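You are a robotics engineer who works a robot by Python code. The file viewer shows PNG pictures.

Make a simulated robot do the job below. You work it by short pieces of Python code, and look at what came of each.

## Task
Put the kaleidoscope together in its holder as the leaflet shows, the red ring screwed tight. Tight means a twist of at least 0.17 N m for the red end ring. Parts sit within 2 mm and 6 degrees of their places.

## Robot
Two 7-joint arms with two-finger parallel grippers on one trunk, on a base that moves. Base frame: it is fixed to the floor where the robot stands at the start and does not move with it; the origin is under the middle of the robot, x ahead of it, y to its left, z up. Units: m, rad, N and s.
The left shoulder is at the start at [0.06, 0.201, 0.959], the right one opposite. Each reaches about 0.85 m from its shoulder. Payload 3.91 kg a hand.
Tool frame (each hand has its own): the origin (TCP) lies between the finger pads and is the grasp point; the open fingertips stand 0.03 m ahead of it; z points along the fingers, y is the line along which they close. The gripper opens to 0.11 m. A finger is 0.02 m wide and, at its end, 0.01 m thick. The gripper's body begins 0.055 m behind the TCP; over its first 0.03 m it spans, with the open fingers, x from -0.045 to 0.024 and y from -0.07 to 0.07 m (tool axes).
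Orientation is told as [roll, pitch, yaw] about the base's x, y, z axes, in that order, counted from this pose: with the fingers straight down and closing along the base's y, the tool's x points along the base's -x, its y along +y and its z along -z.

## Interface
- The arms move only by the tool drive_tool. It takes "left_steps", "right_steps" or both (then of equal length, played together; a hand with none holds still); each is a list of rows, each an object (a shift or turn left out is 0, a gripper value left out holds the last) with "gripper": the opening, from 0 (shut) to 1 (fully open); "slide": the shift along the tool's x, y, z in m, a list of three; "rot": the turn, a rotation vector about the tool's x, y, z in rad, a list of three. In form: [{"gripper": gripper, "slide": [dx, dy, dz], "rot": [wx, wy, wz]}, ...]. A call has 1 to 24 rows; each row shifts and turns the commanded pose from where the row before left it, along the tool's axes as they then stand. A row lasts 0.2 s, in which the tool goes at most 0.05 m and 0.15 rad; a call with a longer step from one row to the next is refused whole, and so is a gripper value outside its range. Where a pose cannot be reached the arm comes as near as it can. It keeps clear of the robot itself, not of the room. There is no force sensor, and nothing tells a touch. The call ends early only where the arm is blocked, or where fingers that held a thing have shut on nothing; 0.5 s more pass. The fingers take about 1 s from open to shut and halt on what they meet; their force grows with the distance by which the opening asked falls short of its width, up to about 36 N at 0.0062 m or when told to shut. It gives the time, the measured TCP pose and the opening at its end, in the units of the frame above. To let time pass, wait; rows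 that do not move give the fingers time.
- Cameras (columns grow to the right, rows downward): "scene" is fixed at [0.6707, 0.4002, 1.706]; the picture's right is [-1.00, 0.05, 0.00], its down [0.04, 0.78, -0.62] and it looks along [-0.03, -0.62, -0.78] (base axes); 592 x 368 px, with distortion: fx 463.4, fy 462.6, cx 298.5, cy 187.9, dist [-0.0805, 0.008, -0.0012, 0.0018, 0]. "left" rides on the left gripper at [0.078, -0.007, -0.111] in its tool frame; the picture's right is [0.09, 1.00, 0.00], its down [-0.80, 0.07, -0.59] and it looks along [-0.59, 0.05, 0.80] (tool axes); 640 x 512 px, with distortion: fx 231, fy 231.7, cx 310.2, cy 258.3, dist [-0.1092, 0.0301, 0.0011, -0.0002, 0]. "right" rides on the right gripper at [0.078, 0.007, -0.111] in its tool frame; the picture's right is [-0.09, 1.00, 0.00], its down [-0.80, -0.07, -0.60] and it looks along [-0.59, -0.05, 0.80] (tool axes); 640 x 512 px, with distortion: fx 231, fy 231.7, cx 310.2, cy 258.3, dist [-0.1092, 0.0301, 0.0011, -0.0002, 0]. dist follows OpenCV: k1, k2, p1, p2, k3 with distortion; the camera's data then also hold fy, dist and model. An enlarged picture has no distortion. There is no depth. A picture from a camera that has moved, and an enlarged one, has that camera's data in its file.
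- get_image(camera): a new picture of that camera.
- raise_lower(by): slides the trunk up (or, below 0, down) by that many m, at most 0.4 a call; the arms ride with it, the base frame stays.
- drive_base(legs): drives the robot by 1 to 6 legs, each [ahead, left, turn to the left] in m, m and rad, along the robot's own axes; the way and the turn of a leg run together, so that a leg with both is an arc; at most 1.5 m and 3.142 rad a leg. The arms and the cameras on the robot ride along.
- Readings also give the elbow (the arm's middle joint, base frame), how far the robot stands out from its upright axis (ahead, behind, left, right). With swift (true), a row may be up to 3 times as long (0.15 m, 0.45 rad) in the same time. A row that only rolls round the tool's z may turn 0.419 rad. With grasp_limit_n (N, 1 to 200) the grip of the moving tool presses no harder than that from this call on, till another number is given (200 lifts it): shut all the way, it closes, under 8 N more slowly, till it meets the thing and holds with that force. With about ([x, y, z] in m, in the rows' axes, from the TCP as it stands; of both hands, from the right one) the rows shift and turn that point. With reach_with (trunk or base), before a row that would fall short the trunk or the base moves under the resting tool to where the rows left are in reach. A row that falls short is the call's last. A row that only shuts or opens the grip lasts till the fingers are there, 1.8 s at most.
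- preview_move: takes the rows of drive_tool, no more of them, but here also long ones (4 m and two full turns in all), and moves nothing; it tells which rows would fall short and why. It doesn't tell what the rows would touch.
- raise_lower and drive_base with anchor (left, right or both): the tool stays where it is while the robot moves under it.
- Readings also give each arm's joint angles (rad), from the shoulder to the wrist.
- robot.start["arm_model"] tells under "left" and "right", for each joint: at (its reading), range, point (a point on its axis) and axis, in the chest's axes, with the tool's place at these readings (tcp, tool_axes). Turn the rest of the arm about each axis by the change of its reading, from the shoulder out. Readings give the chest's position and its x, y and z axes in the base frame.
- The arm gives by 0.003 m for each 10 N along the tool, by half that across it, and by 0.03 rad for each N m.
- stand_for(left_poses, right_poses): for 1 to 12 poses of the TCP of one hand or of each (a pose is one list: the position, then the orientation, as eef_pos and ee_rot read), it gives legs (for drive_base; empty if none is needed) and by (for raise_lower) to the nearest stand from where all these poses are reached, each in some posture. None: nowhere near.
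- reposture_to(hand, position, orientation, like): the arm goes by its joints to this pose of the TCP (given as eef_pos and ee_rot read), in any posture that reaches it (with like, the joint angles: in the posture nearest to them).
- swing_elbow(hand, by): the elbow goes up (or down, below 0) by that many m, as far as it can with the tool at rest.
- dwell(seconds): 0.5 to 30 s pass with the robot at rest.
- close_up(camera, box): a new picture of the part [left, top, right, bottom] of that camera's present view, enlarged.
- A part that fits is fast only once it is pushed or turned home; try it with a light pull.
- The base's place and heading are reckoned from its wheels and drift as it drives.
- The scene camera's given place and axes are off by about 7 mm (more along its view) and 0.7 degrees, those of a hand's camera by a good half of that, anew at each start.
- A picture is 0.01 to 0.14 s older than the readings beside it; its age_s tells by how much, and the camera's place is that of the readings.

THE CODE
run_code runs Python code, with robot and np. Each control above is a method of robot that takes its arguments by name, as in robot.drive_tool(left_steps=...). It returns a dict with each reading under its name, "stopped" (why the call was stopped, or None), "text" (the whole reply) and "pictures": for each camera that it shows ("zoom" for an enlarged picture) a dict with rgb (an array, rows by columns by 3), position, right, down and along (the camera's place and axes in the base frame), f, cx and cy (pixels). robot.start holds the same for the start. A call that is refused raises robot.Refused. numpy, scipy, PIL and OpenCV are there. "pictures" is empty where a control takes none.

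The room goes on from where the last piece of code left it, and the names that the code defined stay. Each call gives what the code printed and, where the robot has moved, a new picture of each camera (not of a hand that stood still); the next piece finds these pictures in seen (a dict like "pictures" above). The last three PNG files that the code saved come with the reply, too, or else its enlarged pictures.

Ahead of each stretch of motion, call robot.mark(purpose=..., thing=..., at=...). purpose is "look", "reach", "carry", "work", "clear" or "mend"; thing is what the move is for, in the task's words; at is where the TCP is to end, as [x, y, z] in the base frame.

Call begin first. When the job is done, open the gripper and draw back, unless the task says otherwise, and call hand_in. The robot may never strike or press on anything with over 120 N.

Request:
begin()

```text
The code runs in /workdir/runs/start0.
t: 0.0
left_eef_pos: [0.4107, 0.1763, 1.0959]
left_ee_rot: [0.0, 0.0, 0.0]
left_gripper_width: 0.1098
left_joint angles: [-0.328, 0.192, 0.072, 1.44, -0.337, 1.648, 0.396]
left_elbow: [0.1206, 0.2961, 1.2788]
right_eef_pos: [0.4151, -0.1624, 1.1015]
right_ee_rot: [-0.001, 0.003, -0.001]
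right_gripper_width: 0.11
right_joint angles: [-0.293, 0.223, 0.155, 1.398, -0.351, 1.672, 0.438]
right_elbow: [0.1326, -0.2939, 1.2749]
trunk travel left (down, up): [-0.403, 0.187]
robot x, y, heading: [-0.0041, -0.0002, 0.002]
stands out: [0.465, 0.287, 0.369, 0.369]
chest position: [0.0022, -0.0002, 0.9589]
chest axes: [[1.0, 0.0, -0.0015], [0.0, 1.0, 0.0], [0.0015, 0.0, 1.0]]
at 0 s; pictures: scene, right, left
```

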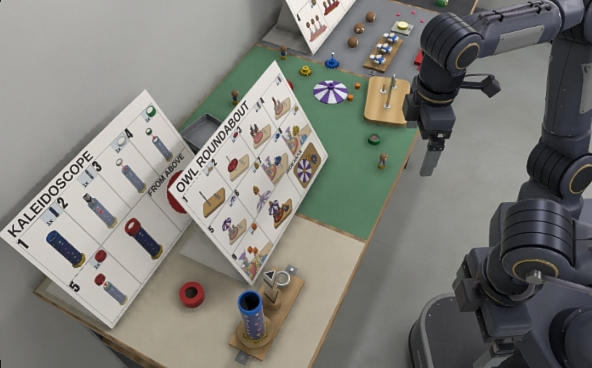

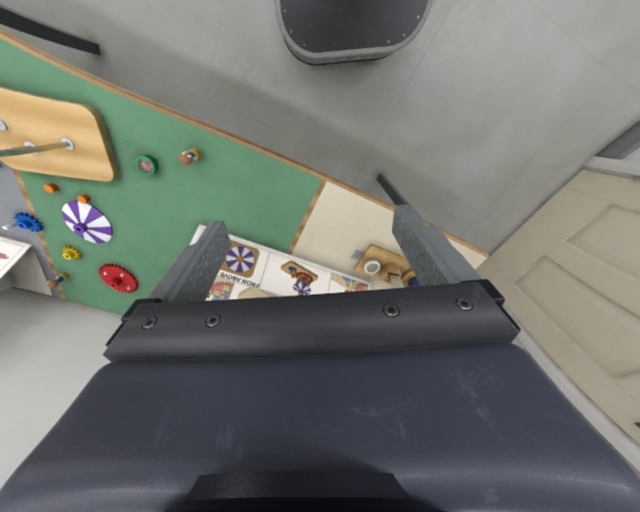

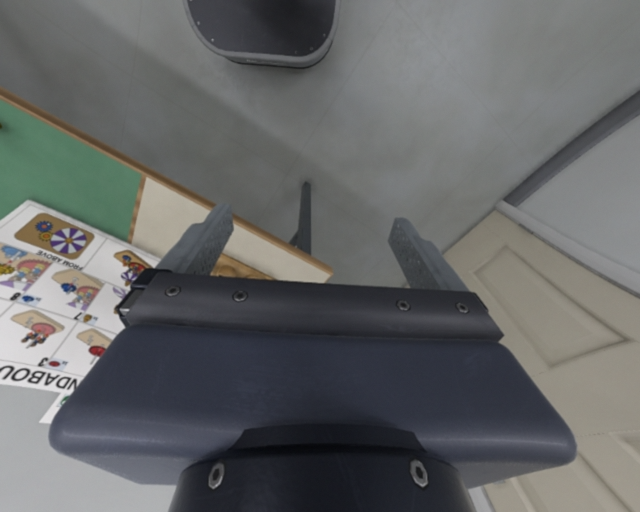

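```python
from PIL import Image
import cv2
def save(p,name,s=1):
    im=Image.fromarray(p['rgb'])
    if s!=1: im=im.resize((int(im.width*s),int(im.height*s)),Image.LANCZOS)
    im.save(name)
z1=robot.close_up(camera='scene',box=[0,85,200,335])['pictures']['zoom']
z2=robot.close_up(camera='scene',box=[165,250,325,368])['pictures']['zoom']
print(z1['rgb'].shape,z2['rgb'].shape)
print({k:v for k,v in z2.items() if k!='rgb'})
save(z1,'a.png',2);save(z2,'b.png',2)
print(robot.start.keys()); print(robot.start['arm_model'])
print({k:v for k,v in robot.start['pictures']['scene'].items() if k!='rgb'})
```

```text
(373, 592, 3) (373, 592, 3)
{'position': array([0.6707, 0.4002, 1.706 ]), 'right': array([-0.9988,  0.0494,  0.    ]), 'down': array([ 0.0387,  0.7827, -0.6212]), 'along': array([-0.0307, -0.6204, -0.7837]), 'f': 1416.2, 'cx': 463.8, 'cy': -190.6, 'age_s': 0.083}
dict_keys(['stopped', 'text', 't', 'left_eef_pos', 'left_ee_rot', 'left_gripper_width', 'left_joint angles', 'left_elbow', 'right_eef_pos', 'right_ee_rot', 'right_gripper_width', 'right_joint angles', 'right_elbow', 'trunk travel left (down, up)', 'robot x, y, heading', 'stands out', 'chest position', 'chest axes', 'pictures', 'arm_model'])
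{'left': {'at': [-0.3276, 0.19129, 0.07208, 1.43902, -0.33632, 1.64811, 0.39619], 'range': [[-2.25147, 2.25147], [-1.46608, 2.05949], [-2.56563, 2.56563], [0.03491, 2.6529], [-2.86234, 2.86234], [-2.00713, 2.00713], [-3.00197, 3.00197]], 'point': [[0.0588, 0.1462, -0.1509], [0.0586, 0.2014, 0.0003], [0.0767, 0.2297, 0.096], [0.119, 0.2957, 0.3192], [0.2108, 0.2573, 0.3271], [0.4059, 0.1757, 0.3439], [0.406, 0.1757, 0.2739]], 'axis': [[-0.0014, 0.3429, 0.9394], [0.3223, 0.8894, -0.3242], [-0.1786, -0.2792, -0.9435], [0.3885, 0.861, -0.3283], [-0.9196, 0.3848, -0.079], [0.3859, 0.9225, 0.0008], [-0.0019, -0.0001, 1.0]], 'slides': [False, False, False, False, False, False, False], 'tcp': [0.4063, 0.1757, 0.1389], 'tool_axes': [[-1.0, 0.0, -0.0019], [0.0, 1.0, 0.0001], [0.0019, 0.0001, -1.0]]}, 'right': {'at': [-0.29322, 0.22393, 0.15481, 1.39783, -0.35064, 1.67272, 0.43738], 'range': [[-2.25147, 2.25147], [-1.46608, 2.05949], [-2.56563, 2.56563], [0.03491, 2.6529], [-2.86234, 2.86234], [-2.00713, 2.00713], [-3.00197, 3.00197]], 'point': [[0.0588, -0.1462, -0.1509], [0.0586, -0.2014, 0.0003], [0.08, -0.2292, 0.0954], [0.13, -0.2941, 0.3174], [0.2199, -0.252, 0.3278], [0.4111, -0.1627, 0.3498], [0.4113, -0.1627, 0.2798]], 'axis': [[0.0014, 0.3429, -0.9394], [-0.2895, 0.8993, 0.3279], [0.2112, -0.2741, 0.9382], [-0.4299, 0.836, 0.341], [0.9011, 0.4211, 0.1036], [-0.4233, 0.906, -0.0008], [0.0019, 0.0, -1.0]], 'slides': [False, False, False, False, False, False, False], 'tcp': [0.4115, -0.1627, 0.1447], 'tool_axes': [[-1.0, 0.0003, -0.0019], [0.0003, 1.0, 0.0], [0.0019, 0.0, -1.0]]}}
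{'position': array([0.6707, 0.4002, 1.706 ]), 'right': array([-0.9988,  0.0494,  0.    ]), 'down': array([ 0.0387,  0.7827, -0.6212]), 'along': array([-0.0307, -0.6204, -0.7837]), 'f': 463.4, 'cx': 298.5, 'cy': 187.9, 'fy': 462.6, 'dist': array([-0.0805,  0.008 , -0.0012,  0.0018,  0.    ]), 'model': 'radial', 'age_s': 0.083}
at 0 s; pictures: a.png, b.png
```

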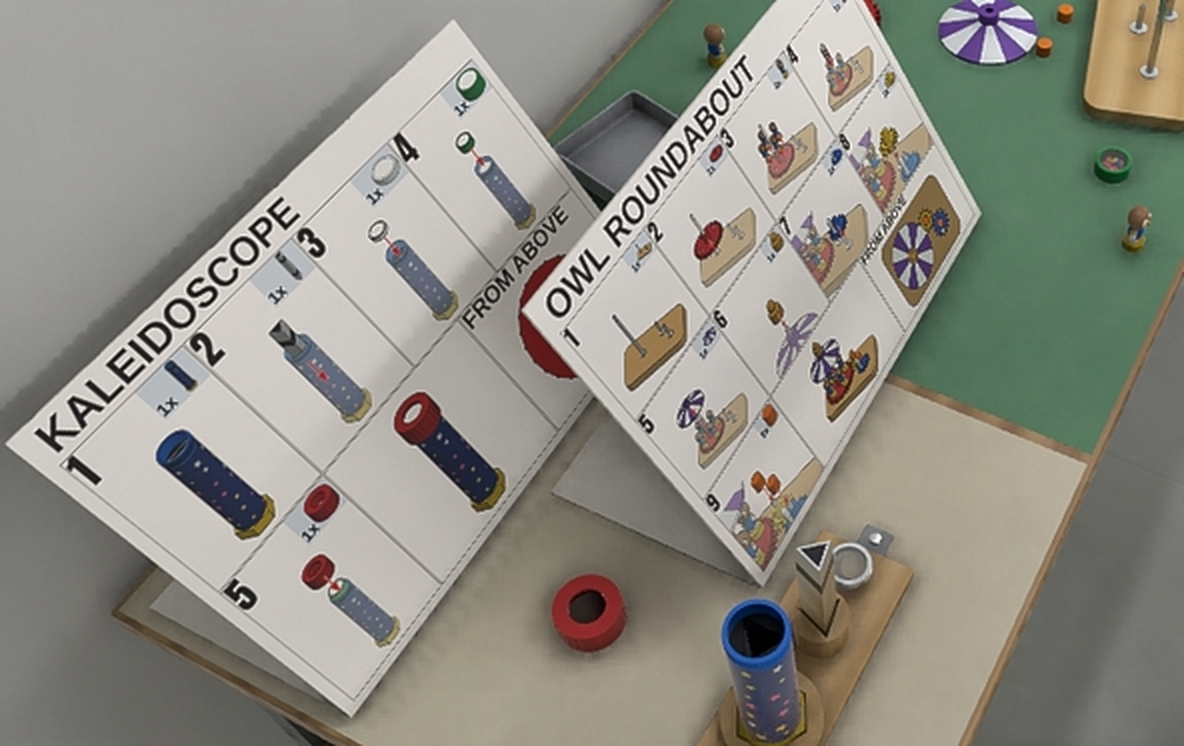

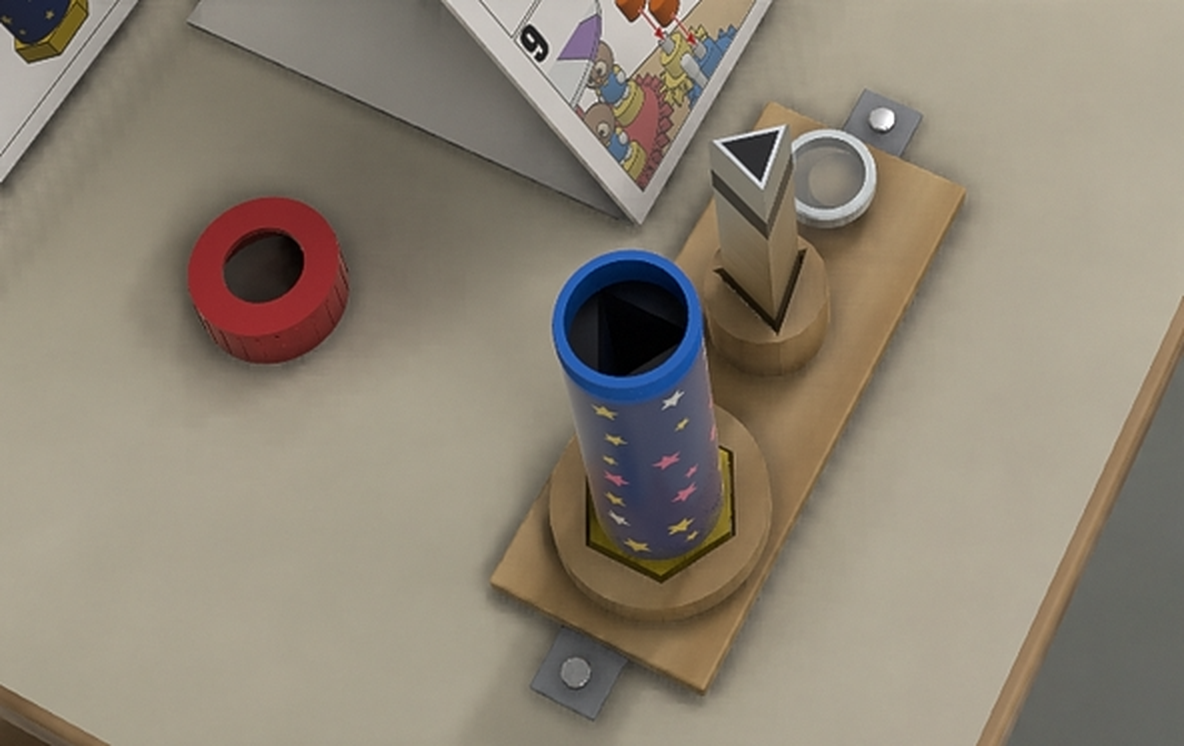

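```python
def zoom(cam,box,name,s=2):
    z=robot.close_up(camera=cam,box=list(box))['pictures']['zoom']; save(z,name,s); return z
za=zoom('scene',[60,150,160,235],'a.png')
zb=zoom('scene',[100,95,200,180],'b.png')
zc=zoom('scene',[70,210,190,315],'c.png')
```

```text
at 0 s; pictures: a.png, b.png, c.png
```

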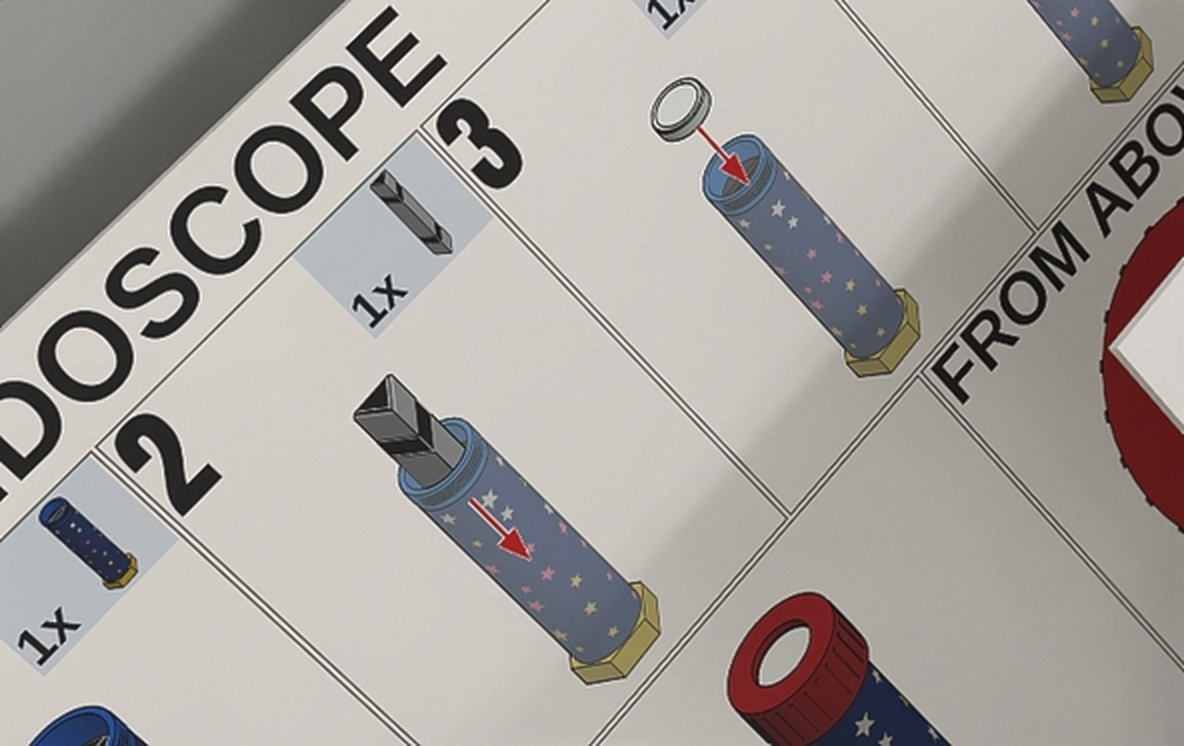

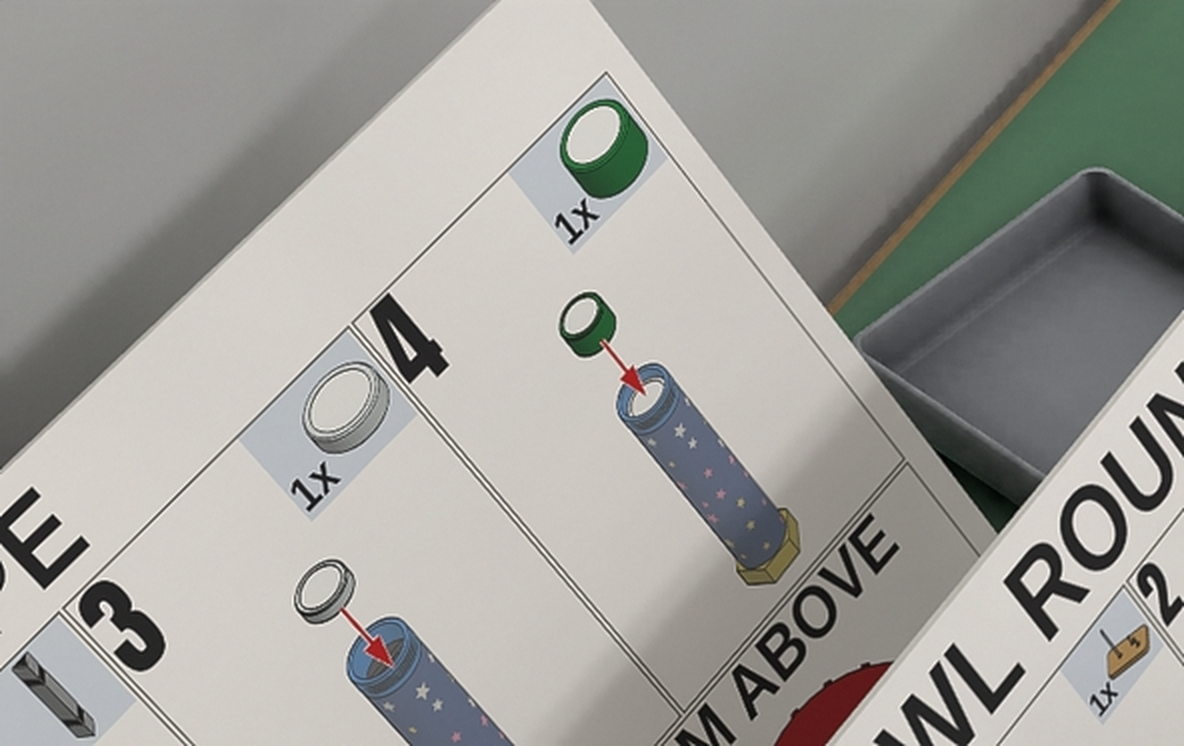

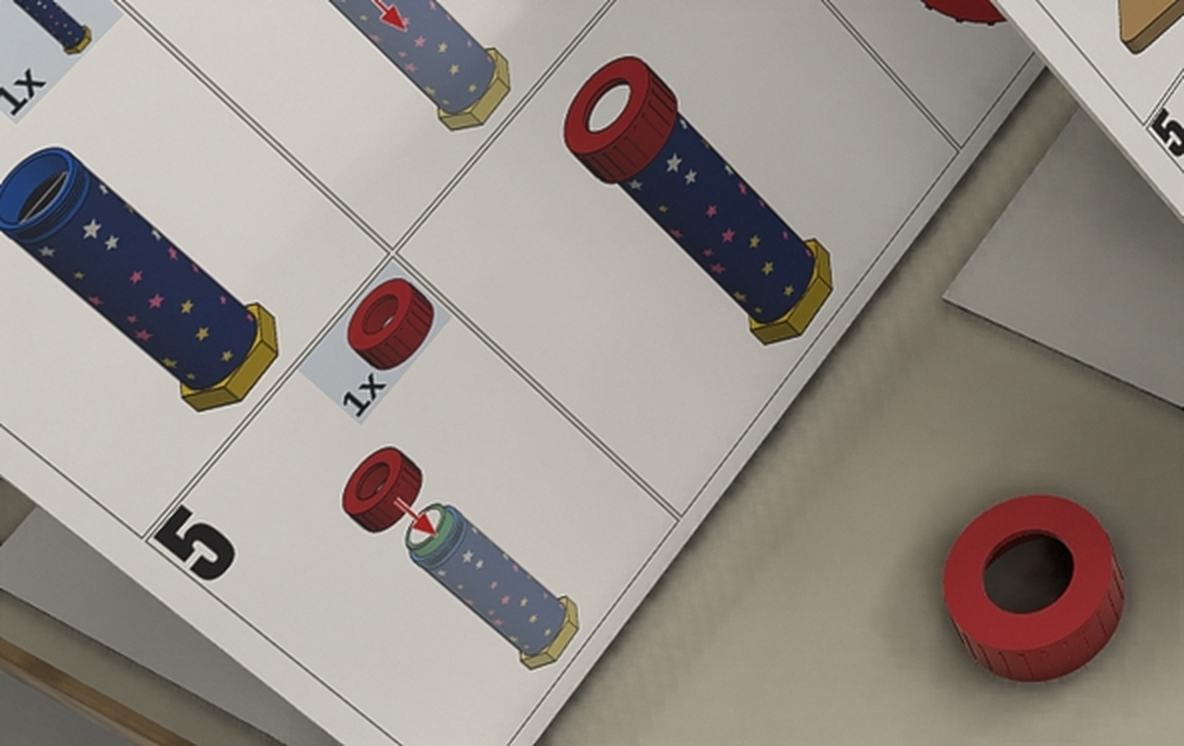

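```python
zd=zoom('scene',[335,110,435,175],'a.png')
ze=zoom('scene',[222,258,322,320],'b.png')
zf=zoom('scene',[250,0,450,130],'c.png')
```

```text
at 0 s; pictures: a.png, b.png, c.png
```

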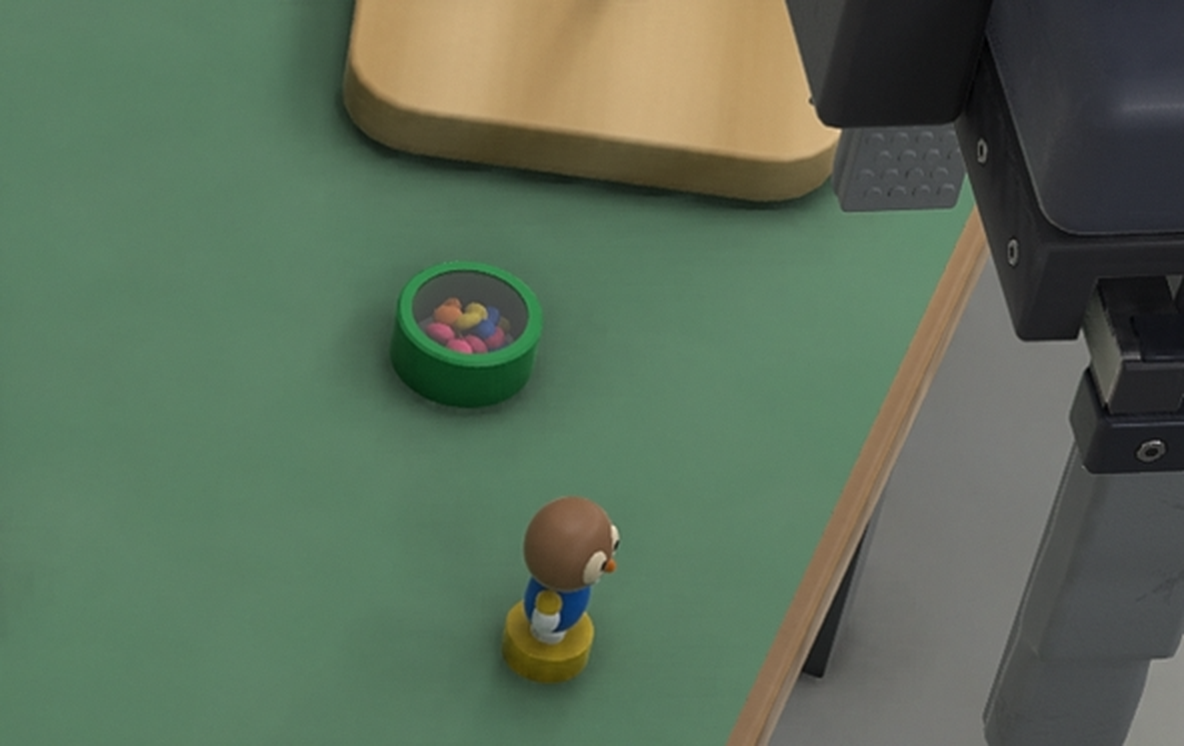

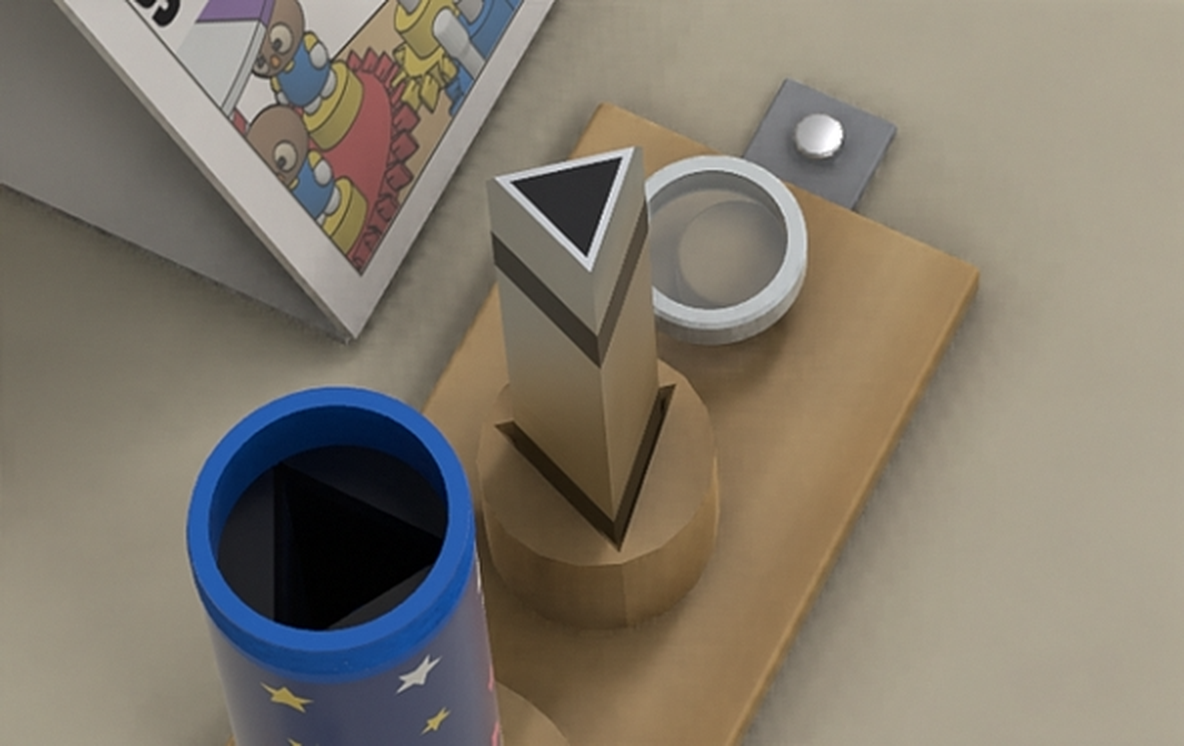

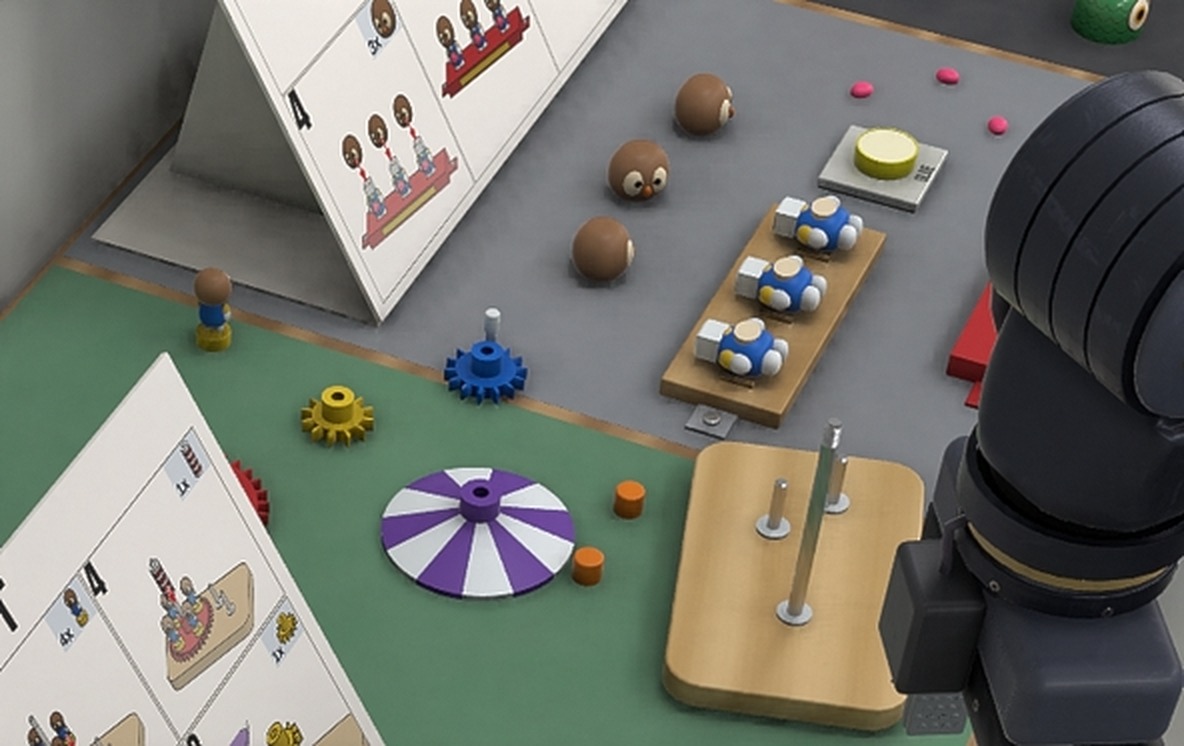

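```python
r1=zoom('right',[335,225,441,310],'a.png')
r2=zoom('right',[115,125,221,210],'b.png')
l1=zoom('left',[110,150,350,300],'c.png')
print(r1['rgb'].shape)
for z in (r1,r2,l1): print({k:v for k,v in z.items() if k!='rgb'})
```

```text
(512, 640, 3)
{'position': array([ 0.3357, -0.1552,  1.2132]), 'right': array([0.0889, 0.9961, 0.0012]), 'down': array([ 0.8025, -0.0723,  0.5923]), 'along': array([ 0.5901, -0.0517, -0.8057]), 'f': 1328.6, 'cx': -142.8, 'cy': 201.3, 'age_s': 0.038}
{'position': array([ 0.3357, -0.1552,  1.2132]), 'right': array([0.0889, 0.9961, 0.0012]), 'down': array([ 0.8025, -0.0723,  0.5923]), 'along': array([ 0.5901, -0.0517, -0.8057]), 'f': 1196.2, 'cx': 1111.7, 'cy': 762.9, 'age_s': 0.038}
{'position': array([0.3323, 0.1673, 1.2069]), 'right': array([-8.680e-02,  9.962e-01,  9.000e-04]), 'down': array([0.8022, 0.0694, 0.593 ]), 'along': array([ 0.5907,  0.0521, -0.8052]), 'f': 568.2, 'cx': 539.2, 'cy': 346.9, 'age_s': 0.038}
at 0 s; pictures: a.png, b.png, c.png
```

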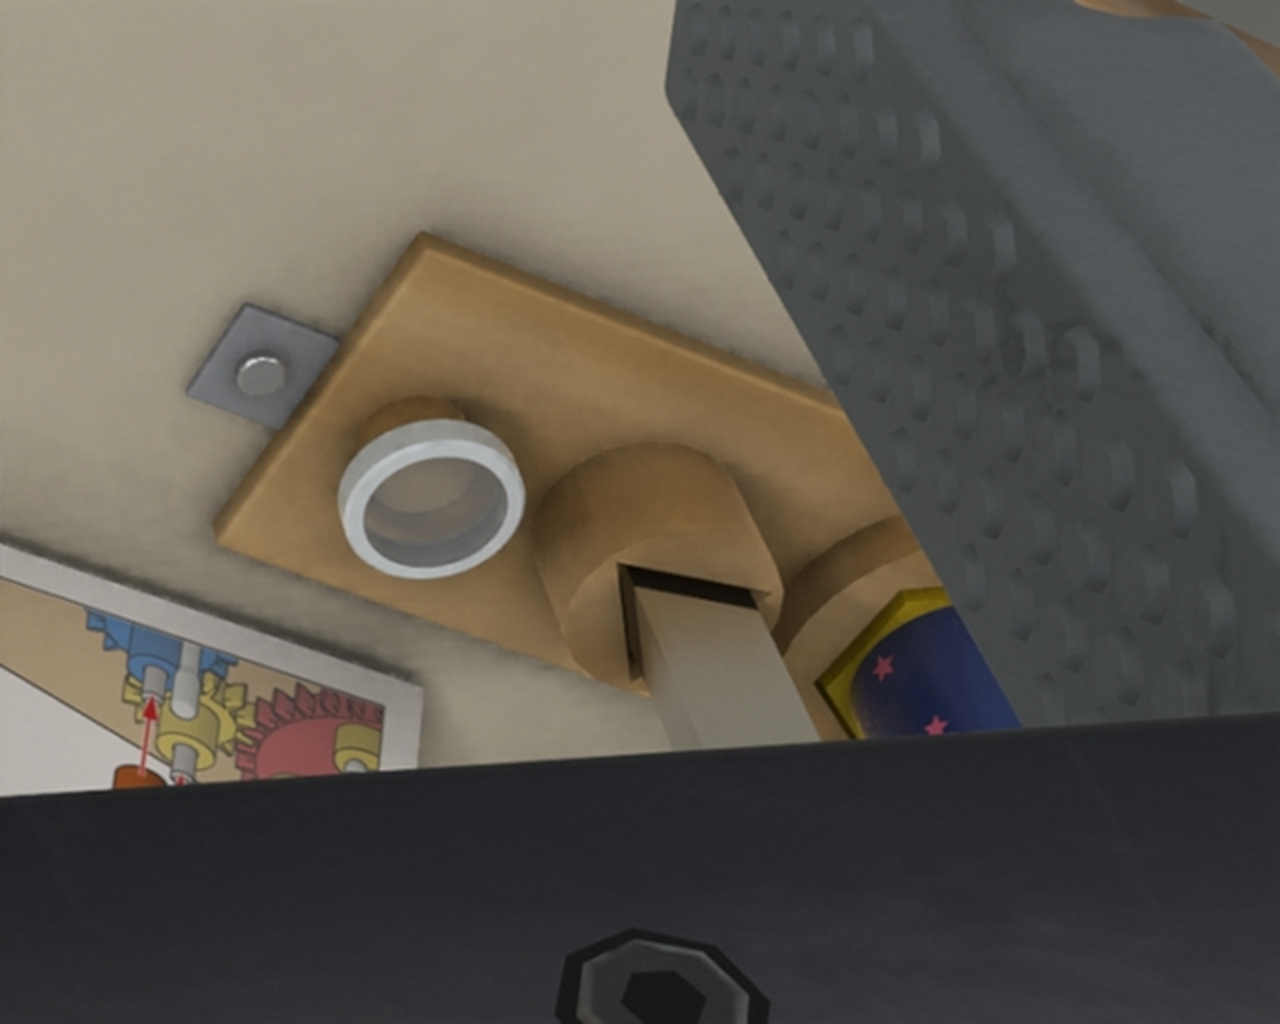

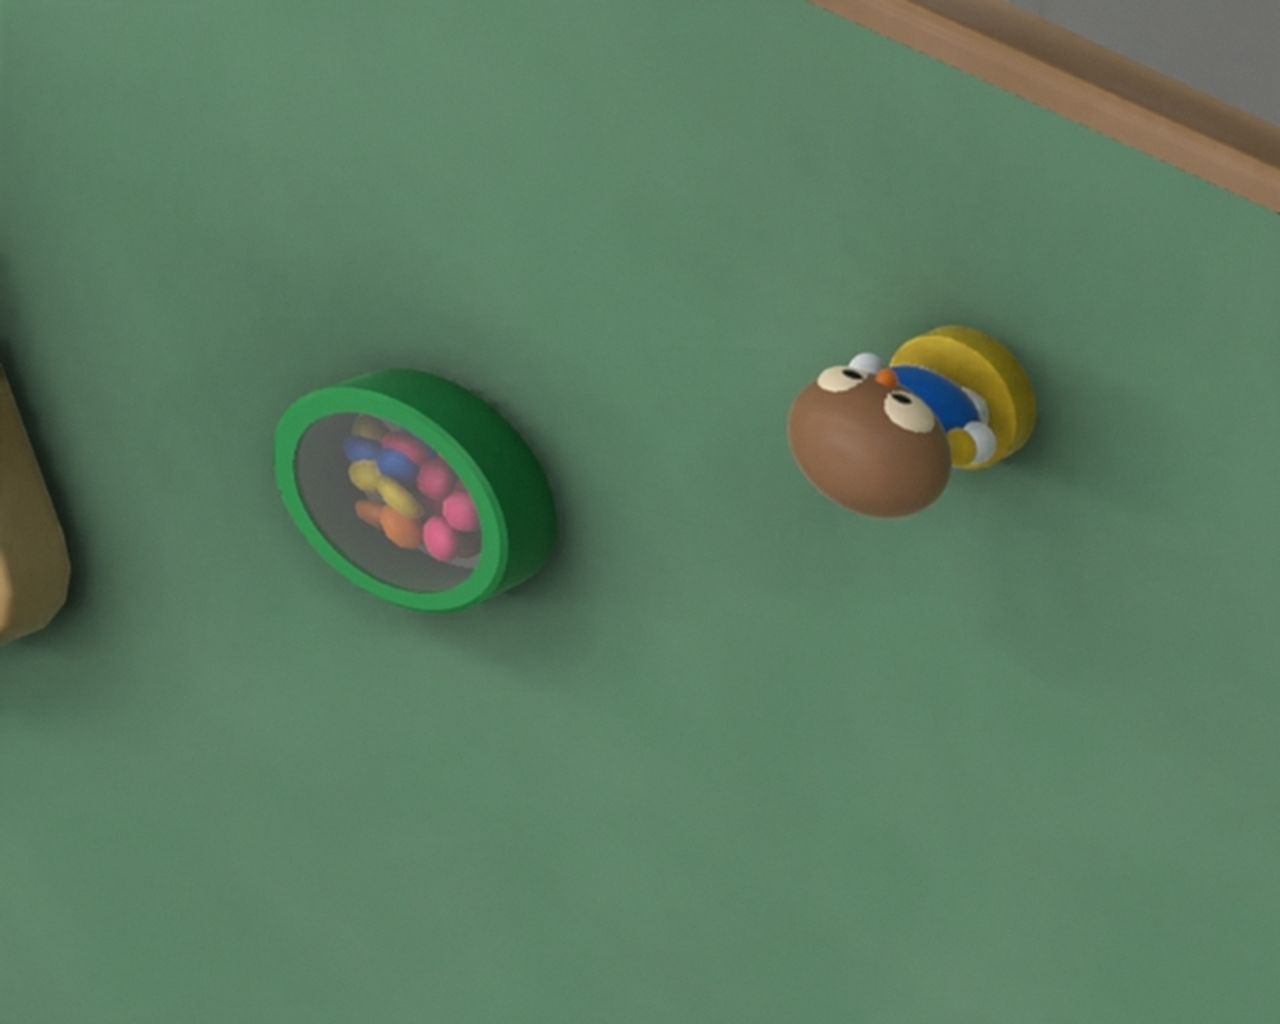

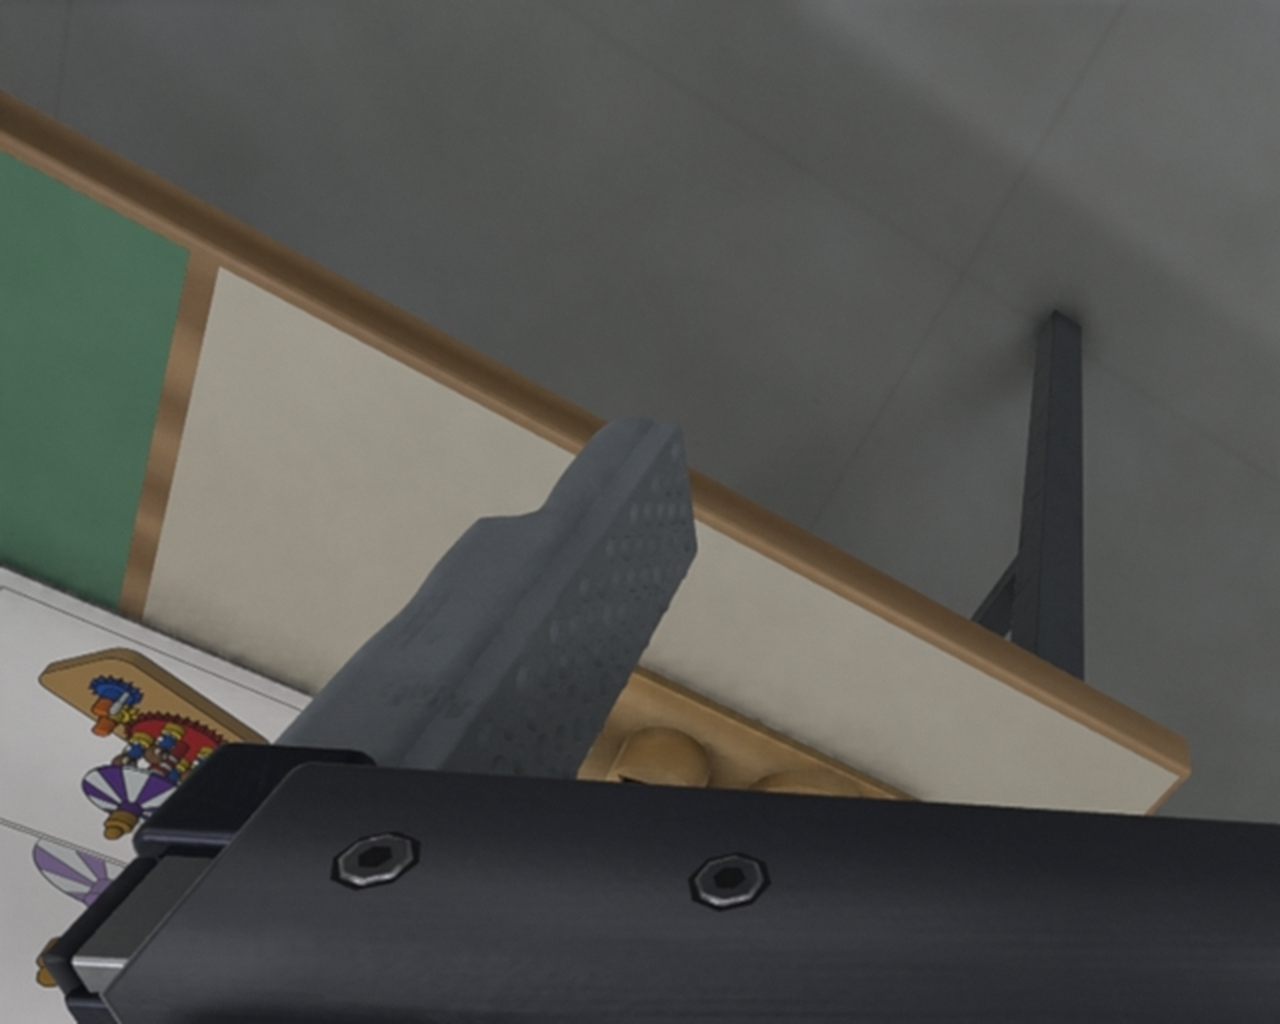

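```python
def ray(p,u,v,s=2):
    u=(u+0.5)/s-0.5; v=(v+0.5)/s-0.5
    if 'dist' in p and p.get('dist') is not None:
        K=np.array([[p['f'],0,p['cx']],[0,p.get('fy',p['f']),p['cy']],[0,0,1]])
        x,y=cv2.undistortPointsIter(np.array([[[u,v]]],float),K,np.array(p['dist'],float),None,None,(3,100,1e-10))[0,0]
    else:
        x=(u-p['cx'])/p['f']; y=(v-p['cy'])/p.get('fy',p['f'])
    d=np.array(p['along'])+x*np.array(p['right'])+y*np.array(p['down'])
    return np.array(p['position'],float),d/np.linalg.norm(d)
def tri(*rays):
    A=np.zeros((3,3));b=np.zeros(3)
    for o,d in rays:
        M=np.eye(3)-np.outer(d,d);A+=M;b+=M@o
    X=np.linalg.solve(A,b)
    return X,[round(float(np.linalg.norm(np.cross(X-o,d)))*1000,1) for o,d in rays]
def onz(r,z):
    o,d=r; return o+d*(z-o[2])/d[2]
def proj(p,X,s=2):
    X=np.atleast_2d(X)-np.array(p['position'])
    x=X@np.array(p['right'])/(X@np.array(p['along'])); y=X@np.array(p['down'])/(X@np.array(p['along']))
    if p.get('dist') is not None:
        k1,k2,p1,p2,k3=p['dist']; r2=x*x+y*y; f=1+k1*r2+k2*r2*r2+k3*r2**3
        x,y=x*f+2*p1*x*y+p2*(r2+2*x*x), y*f+p1*(r2+2*y*y)+2*p2*x*y
    u=x*p['f']+p['cx']; v=y*p.get('fy',p['f'])+p['cy']
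    return np.stack([(u+.5)*s-.5,(v+.5)*s-.5],1)
np.set_printoptions(precision=4,suppress=True)
S0=robot.start['pictures']['scene'];R0=robot.start['pictures']['right'];L0=robot.start['pictures']['left']
print('screw',tri(ray(ze,819,134),ray(r1,261,375)))
print('tab c1',tri(ray(ze,897,124),ray(r1,246,305)))
print('tab c2',tri(ray(ze,788,80),ray(r1,189,393)))
print('board c1',tri(ray(ze,979,268),ray(r1,425,245)))
print('board c2',tri(ray(ze,603,103),ray(r1,218,543)))
print('disc',tri(ray(ze,720,242),ray(r1,433,508)))
print('cell',tri(ray(zd,469,313),ray(r2,391,499)))
print('owl head',tri(ray(zd,571,543),ray(r2,870,440)))
print('mat corner',tri(ray(z1,1084,463),ray(l1,219,267),ray(R0,327,181,1)))
print('leaflet corner',tri(ray(ze,355,338),ray(r1,424,688)))
print('socket corner',tri(ray(ze,620,550),ray(r1,772,593)),tri(ray(ze,675,385),ray(r1,619,563)))
```

```text
screw (array([ 0.6555, -0.0829,  0.7949]), [11.6, 11.6])
tab c1 (array([ 0.6405, -0.0858,  0.7921]), [11.6, 11.6])
tab c2 (array([ 0.661 , -0.0963,  0.7915]), [11.5, 11.5])
board c1 (array([ 0.6266, -0.0534,  0.7968]), [11.6, 11.6])
board c2 (array([ 0.6962, -0.0905,  0.7961]), [11.4, 11.4])
disc (array([ 0.6749, -0.052 ,  0.8147]), [10.7, 10.7])
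cell (array([ 0.4124, -0.4831,  0.7868]), [11.2, 11.2])
owl head (array([ 0.4071, -0.3797,  0.819 ]), [11.5, 11.5])
mat corner (array([ 0.4826, -0.143 ,  0.7811]), [17.3, 7.7, 10.4])
leaflet corner (array([ 0.742 , -0.0453,  0.7946]), [11.5, 11.5])
socket corner (array([0.6929, 0.0113, 0.8261]), [11.1, 11.1]) (array([ 0.6829, -0.0188,  0.8258]), [11.1, 11.1])
at 0 s; pictures: none, as the robot has not moved
```

```python
g1=zoom('scene',[385,110,485,185],'a.png')
g2=zoom('right',[90,170,330,370],'b.png')
g3=zoom('right',[330,160,550,360],'c.png')
from scipy.spatial.transform import Rotation as Rot
Rd=np.diag([-1.,1,-1])
def Rof(rpy): return Rot.from_euler('xyz',rpy).as_matrix()@Rd
st=robot.start
Tr=np.array(st['right_eef_pos']);Rr=Rof(st['right_ee_rot'])
tips=np.array([[sx*0.01,sy*0.055,0.03] for sy in(-1,1) for sx in (-1,1)])
W=Tr+tips@Rr.T
print(proj(g1,W));print(proj(g2,W));print(proj(g3,W))
print(repr(st['right_eef_pos']),repr(st['right_ee_rot']))
```

```text
[[341.543  269.3926]
 [442.9224 265.6429]
 [462.3879 704.5526]
 [572.1089 700.1972]]
[[ 814.6732  404.7322]
 [ 776.9326  291.8876]
 [1521.2049  351.1041]
 [1536.9495  230.0053]]
[[-363.239   457.2894]
 [-400.7065  345.2613]
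 [ 338.1805  404.0493]
 [ 353.8111  283.8267]]
[0.4151, -0.1624, 1.1015] [-0.001, 0.003, -0.001]
at 0 s; pictures: a.png, b.png, c.png
```

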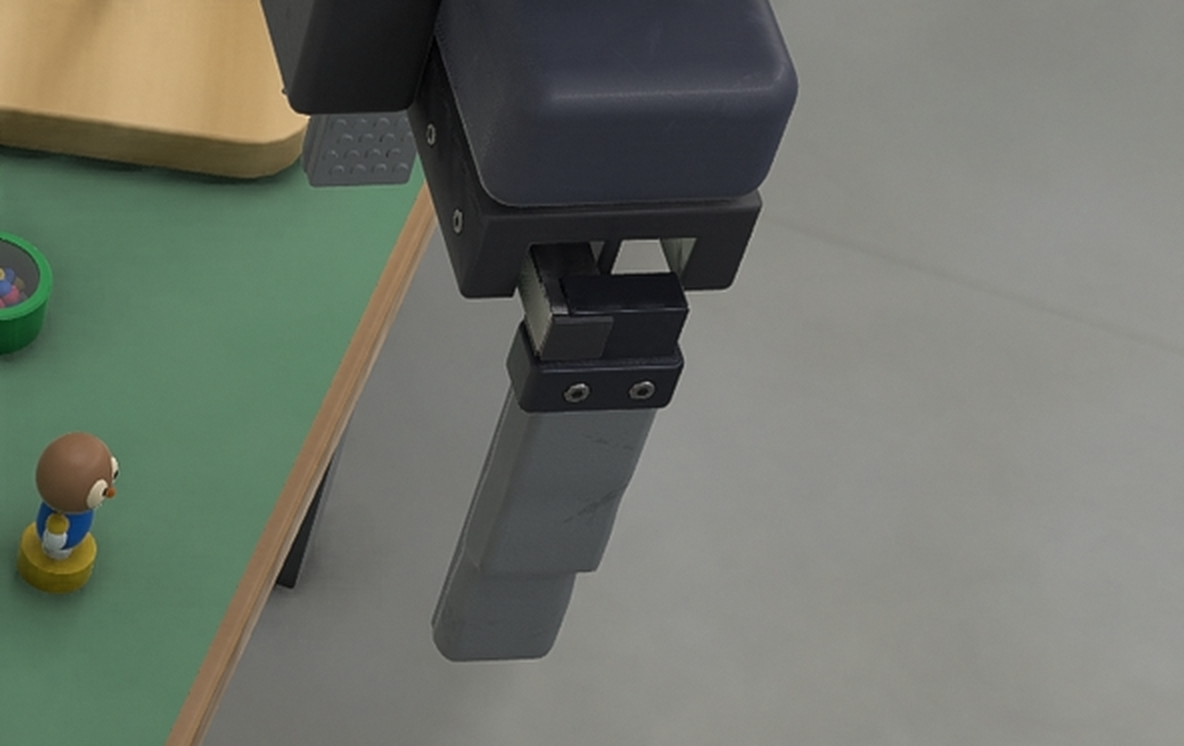

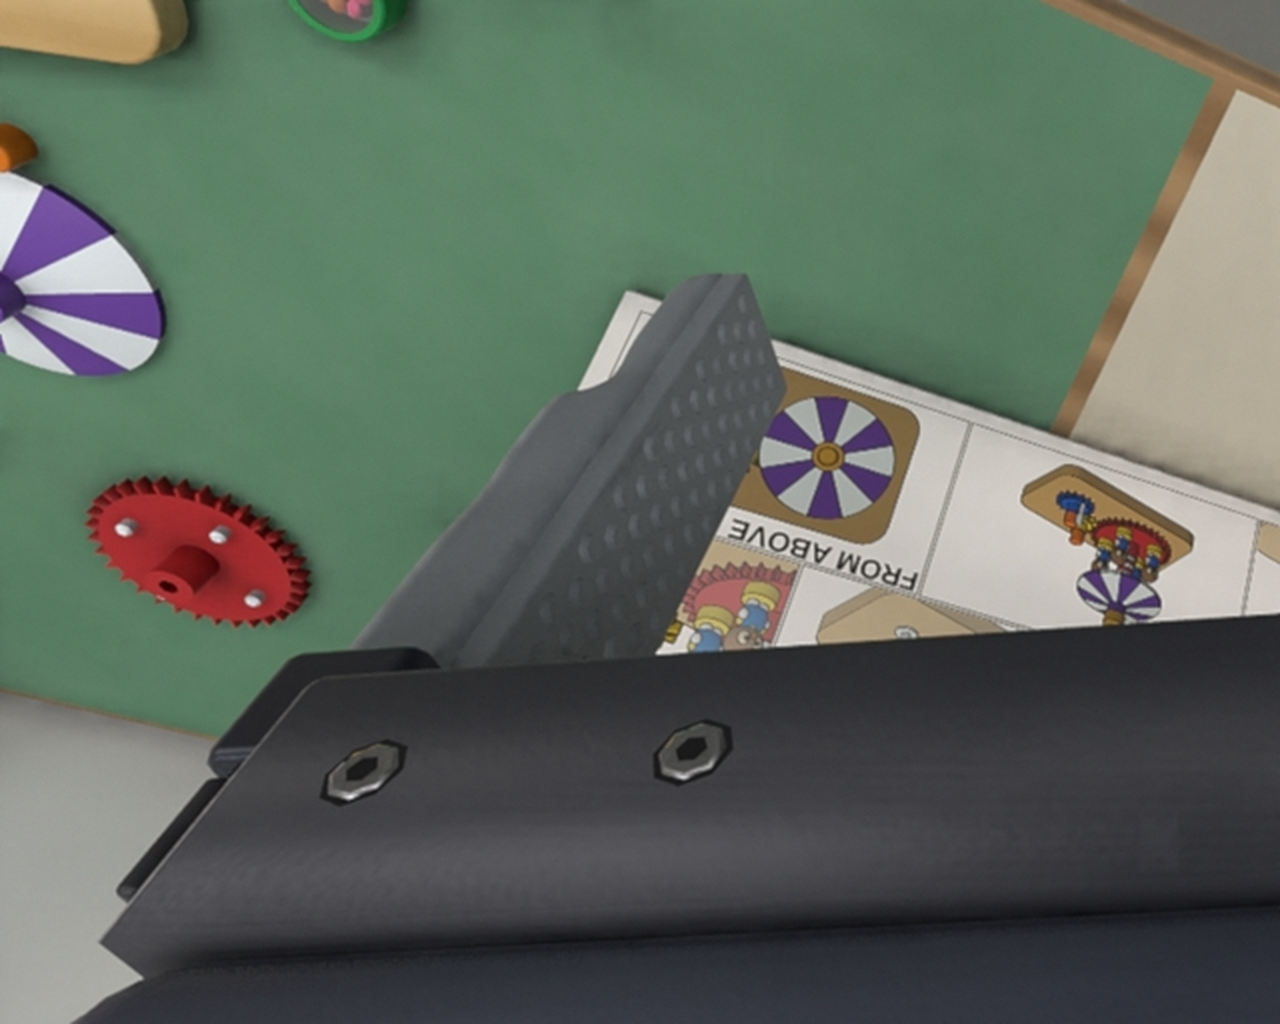

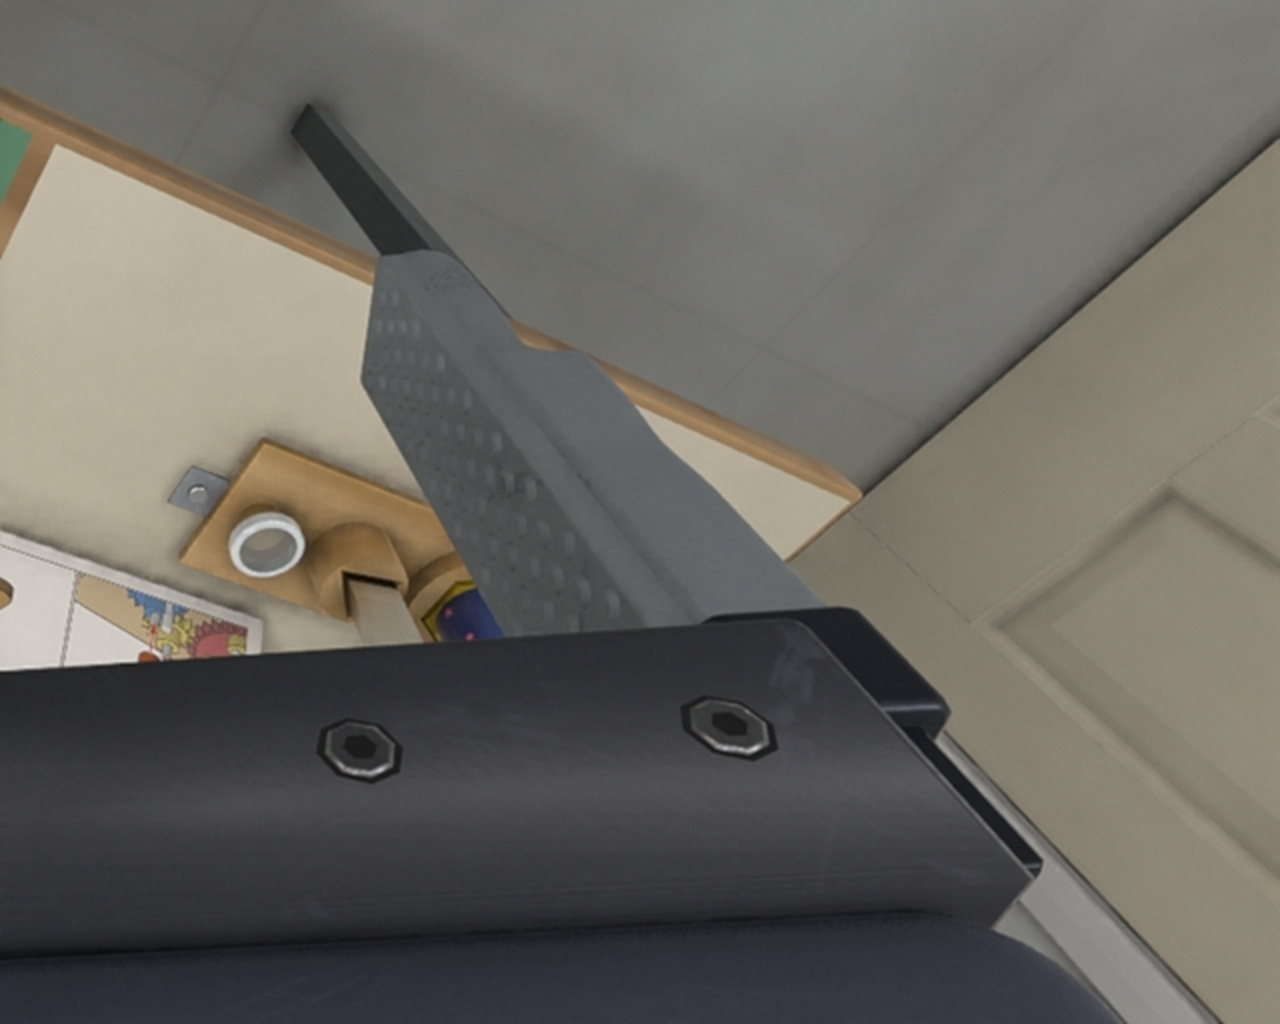

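```python
l2=zoom('left',[320,170,540,346],'a.png')
l3=zoom('left',[0,170,200,430],'b.png')
g4=zoom('scene',[150,50,400,300],'c.png')
```

```text
at 0 s; pictures: a.png, b.png, c.png
```

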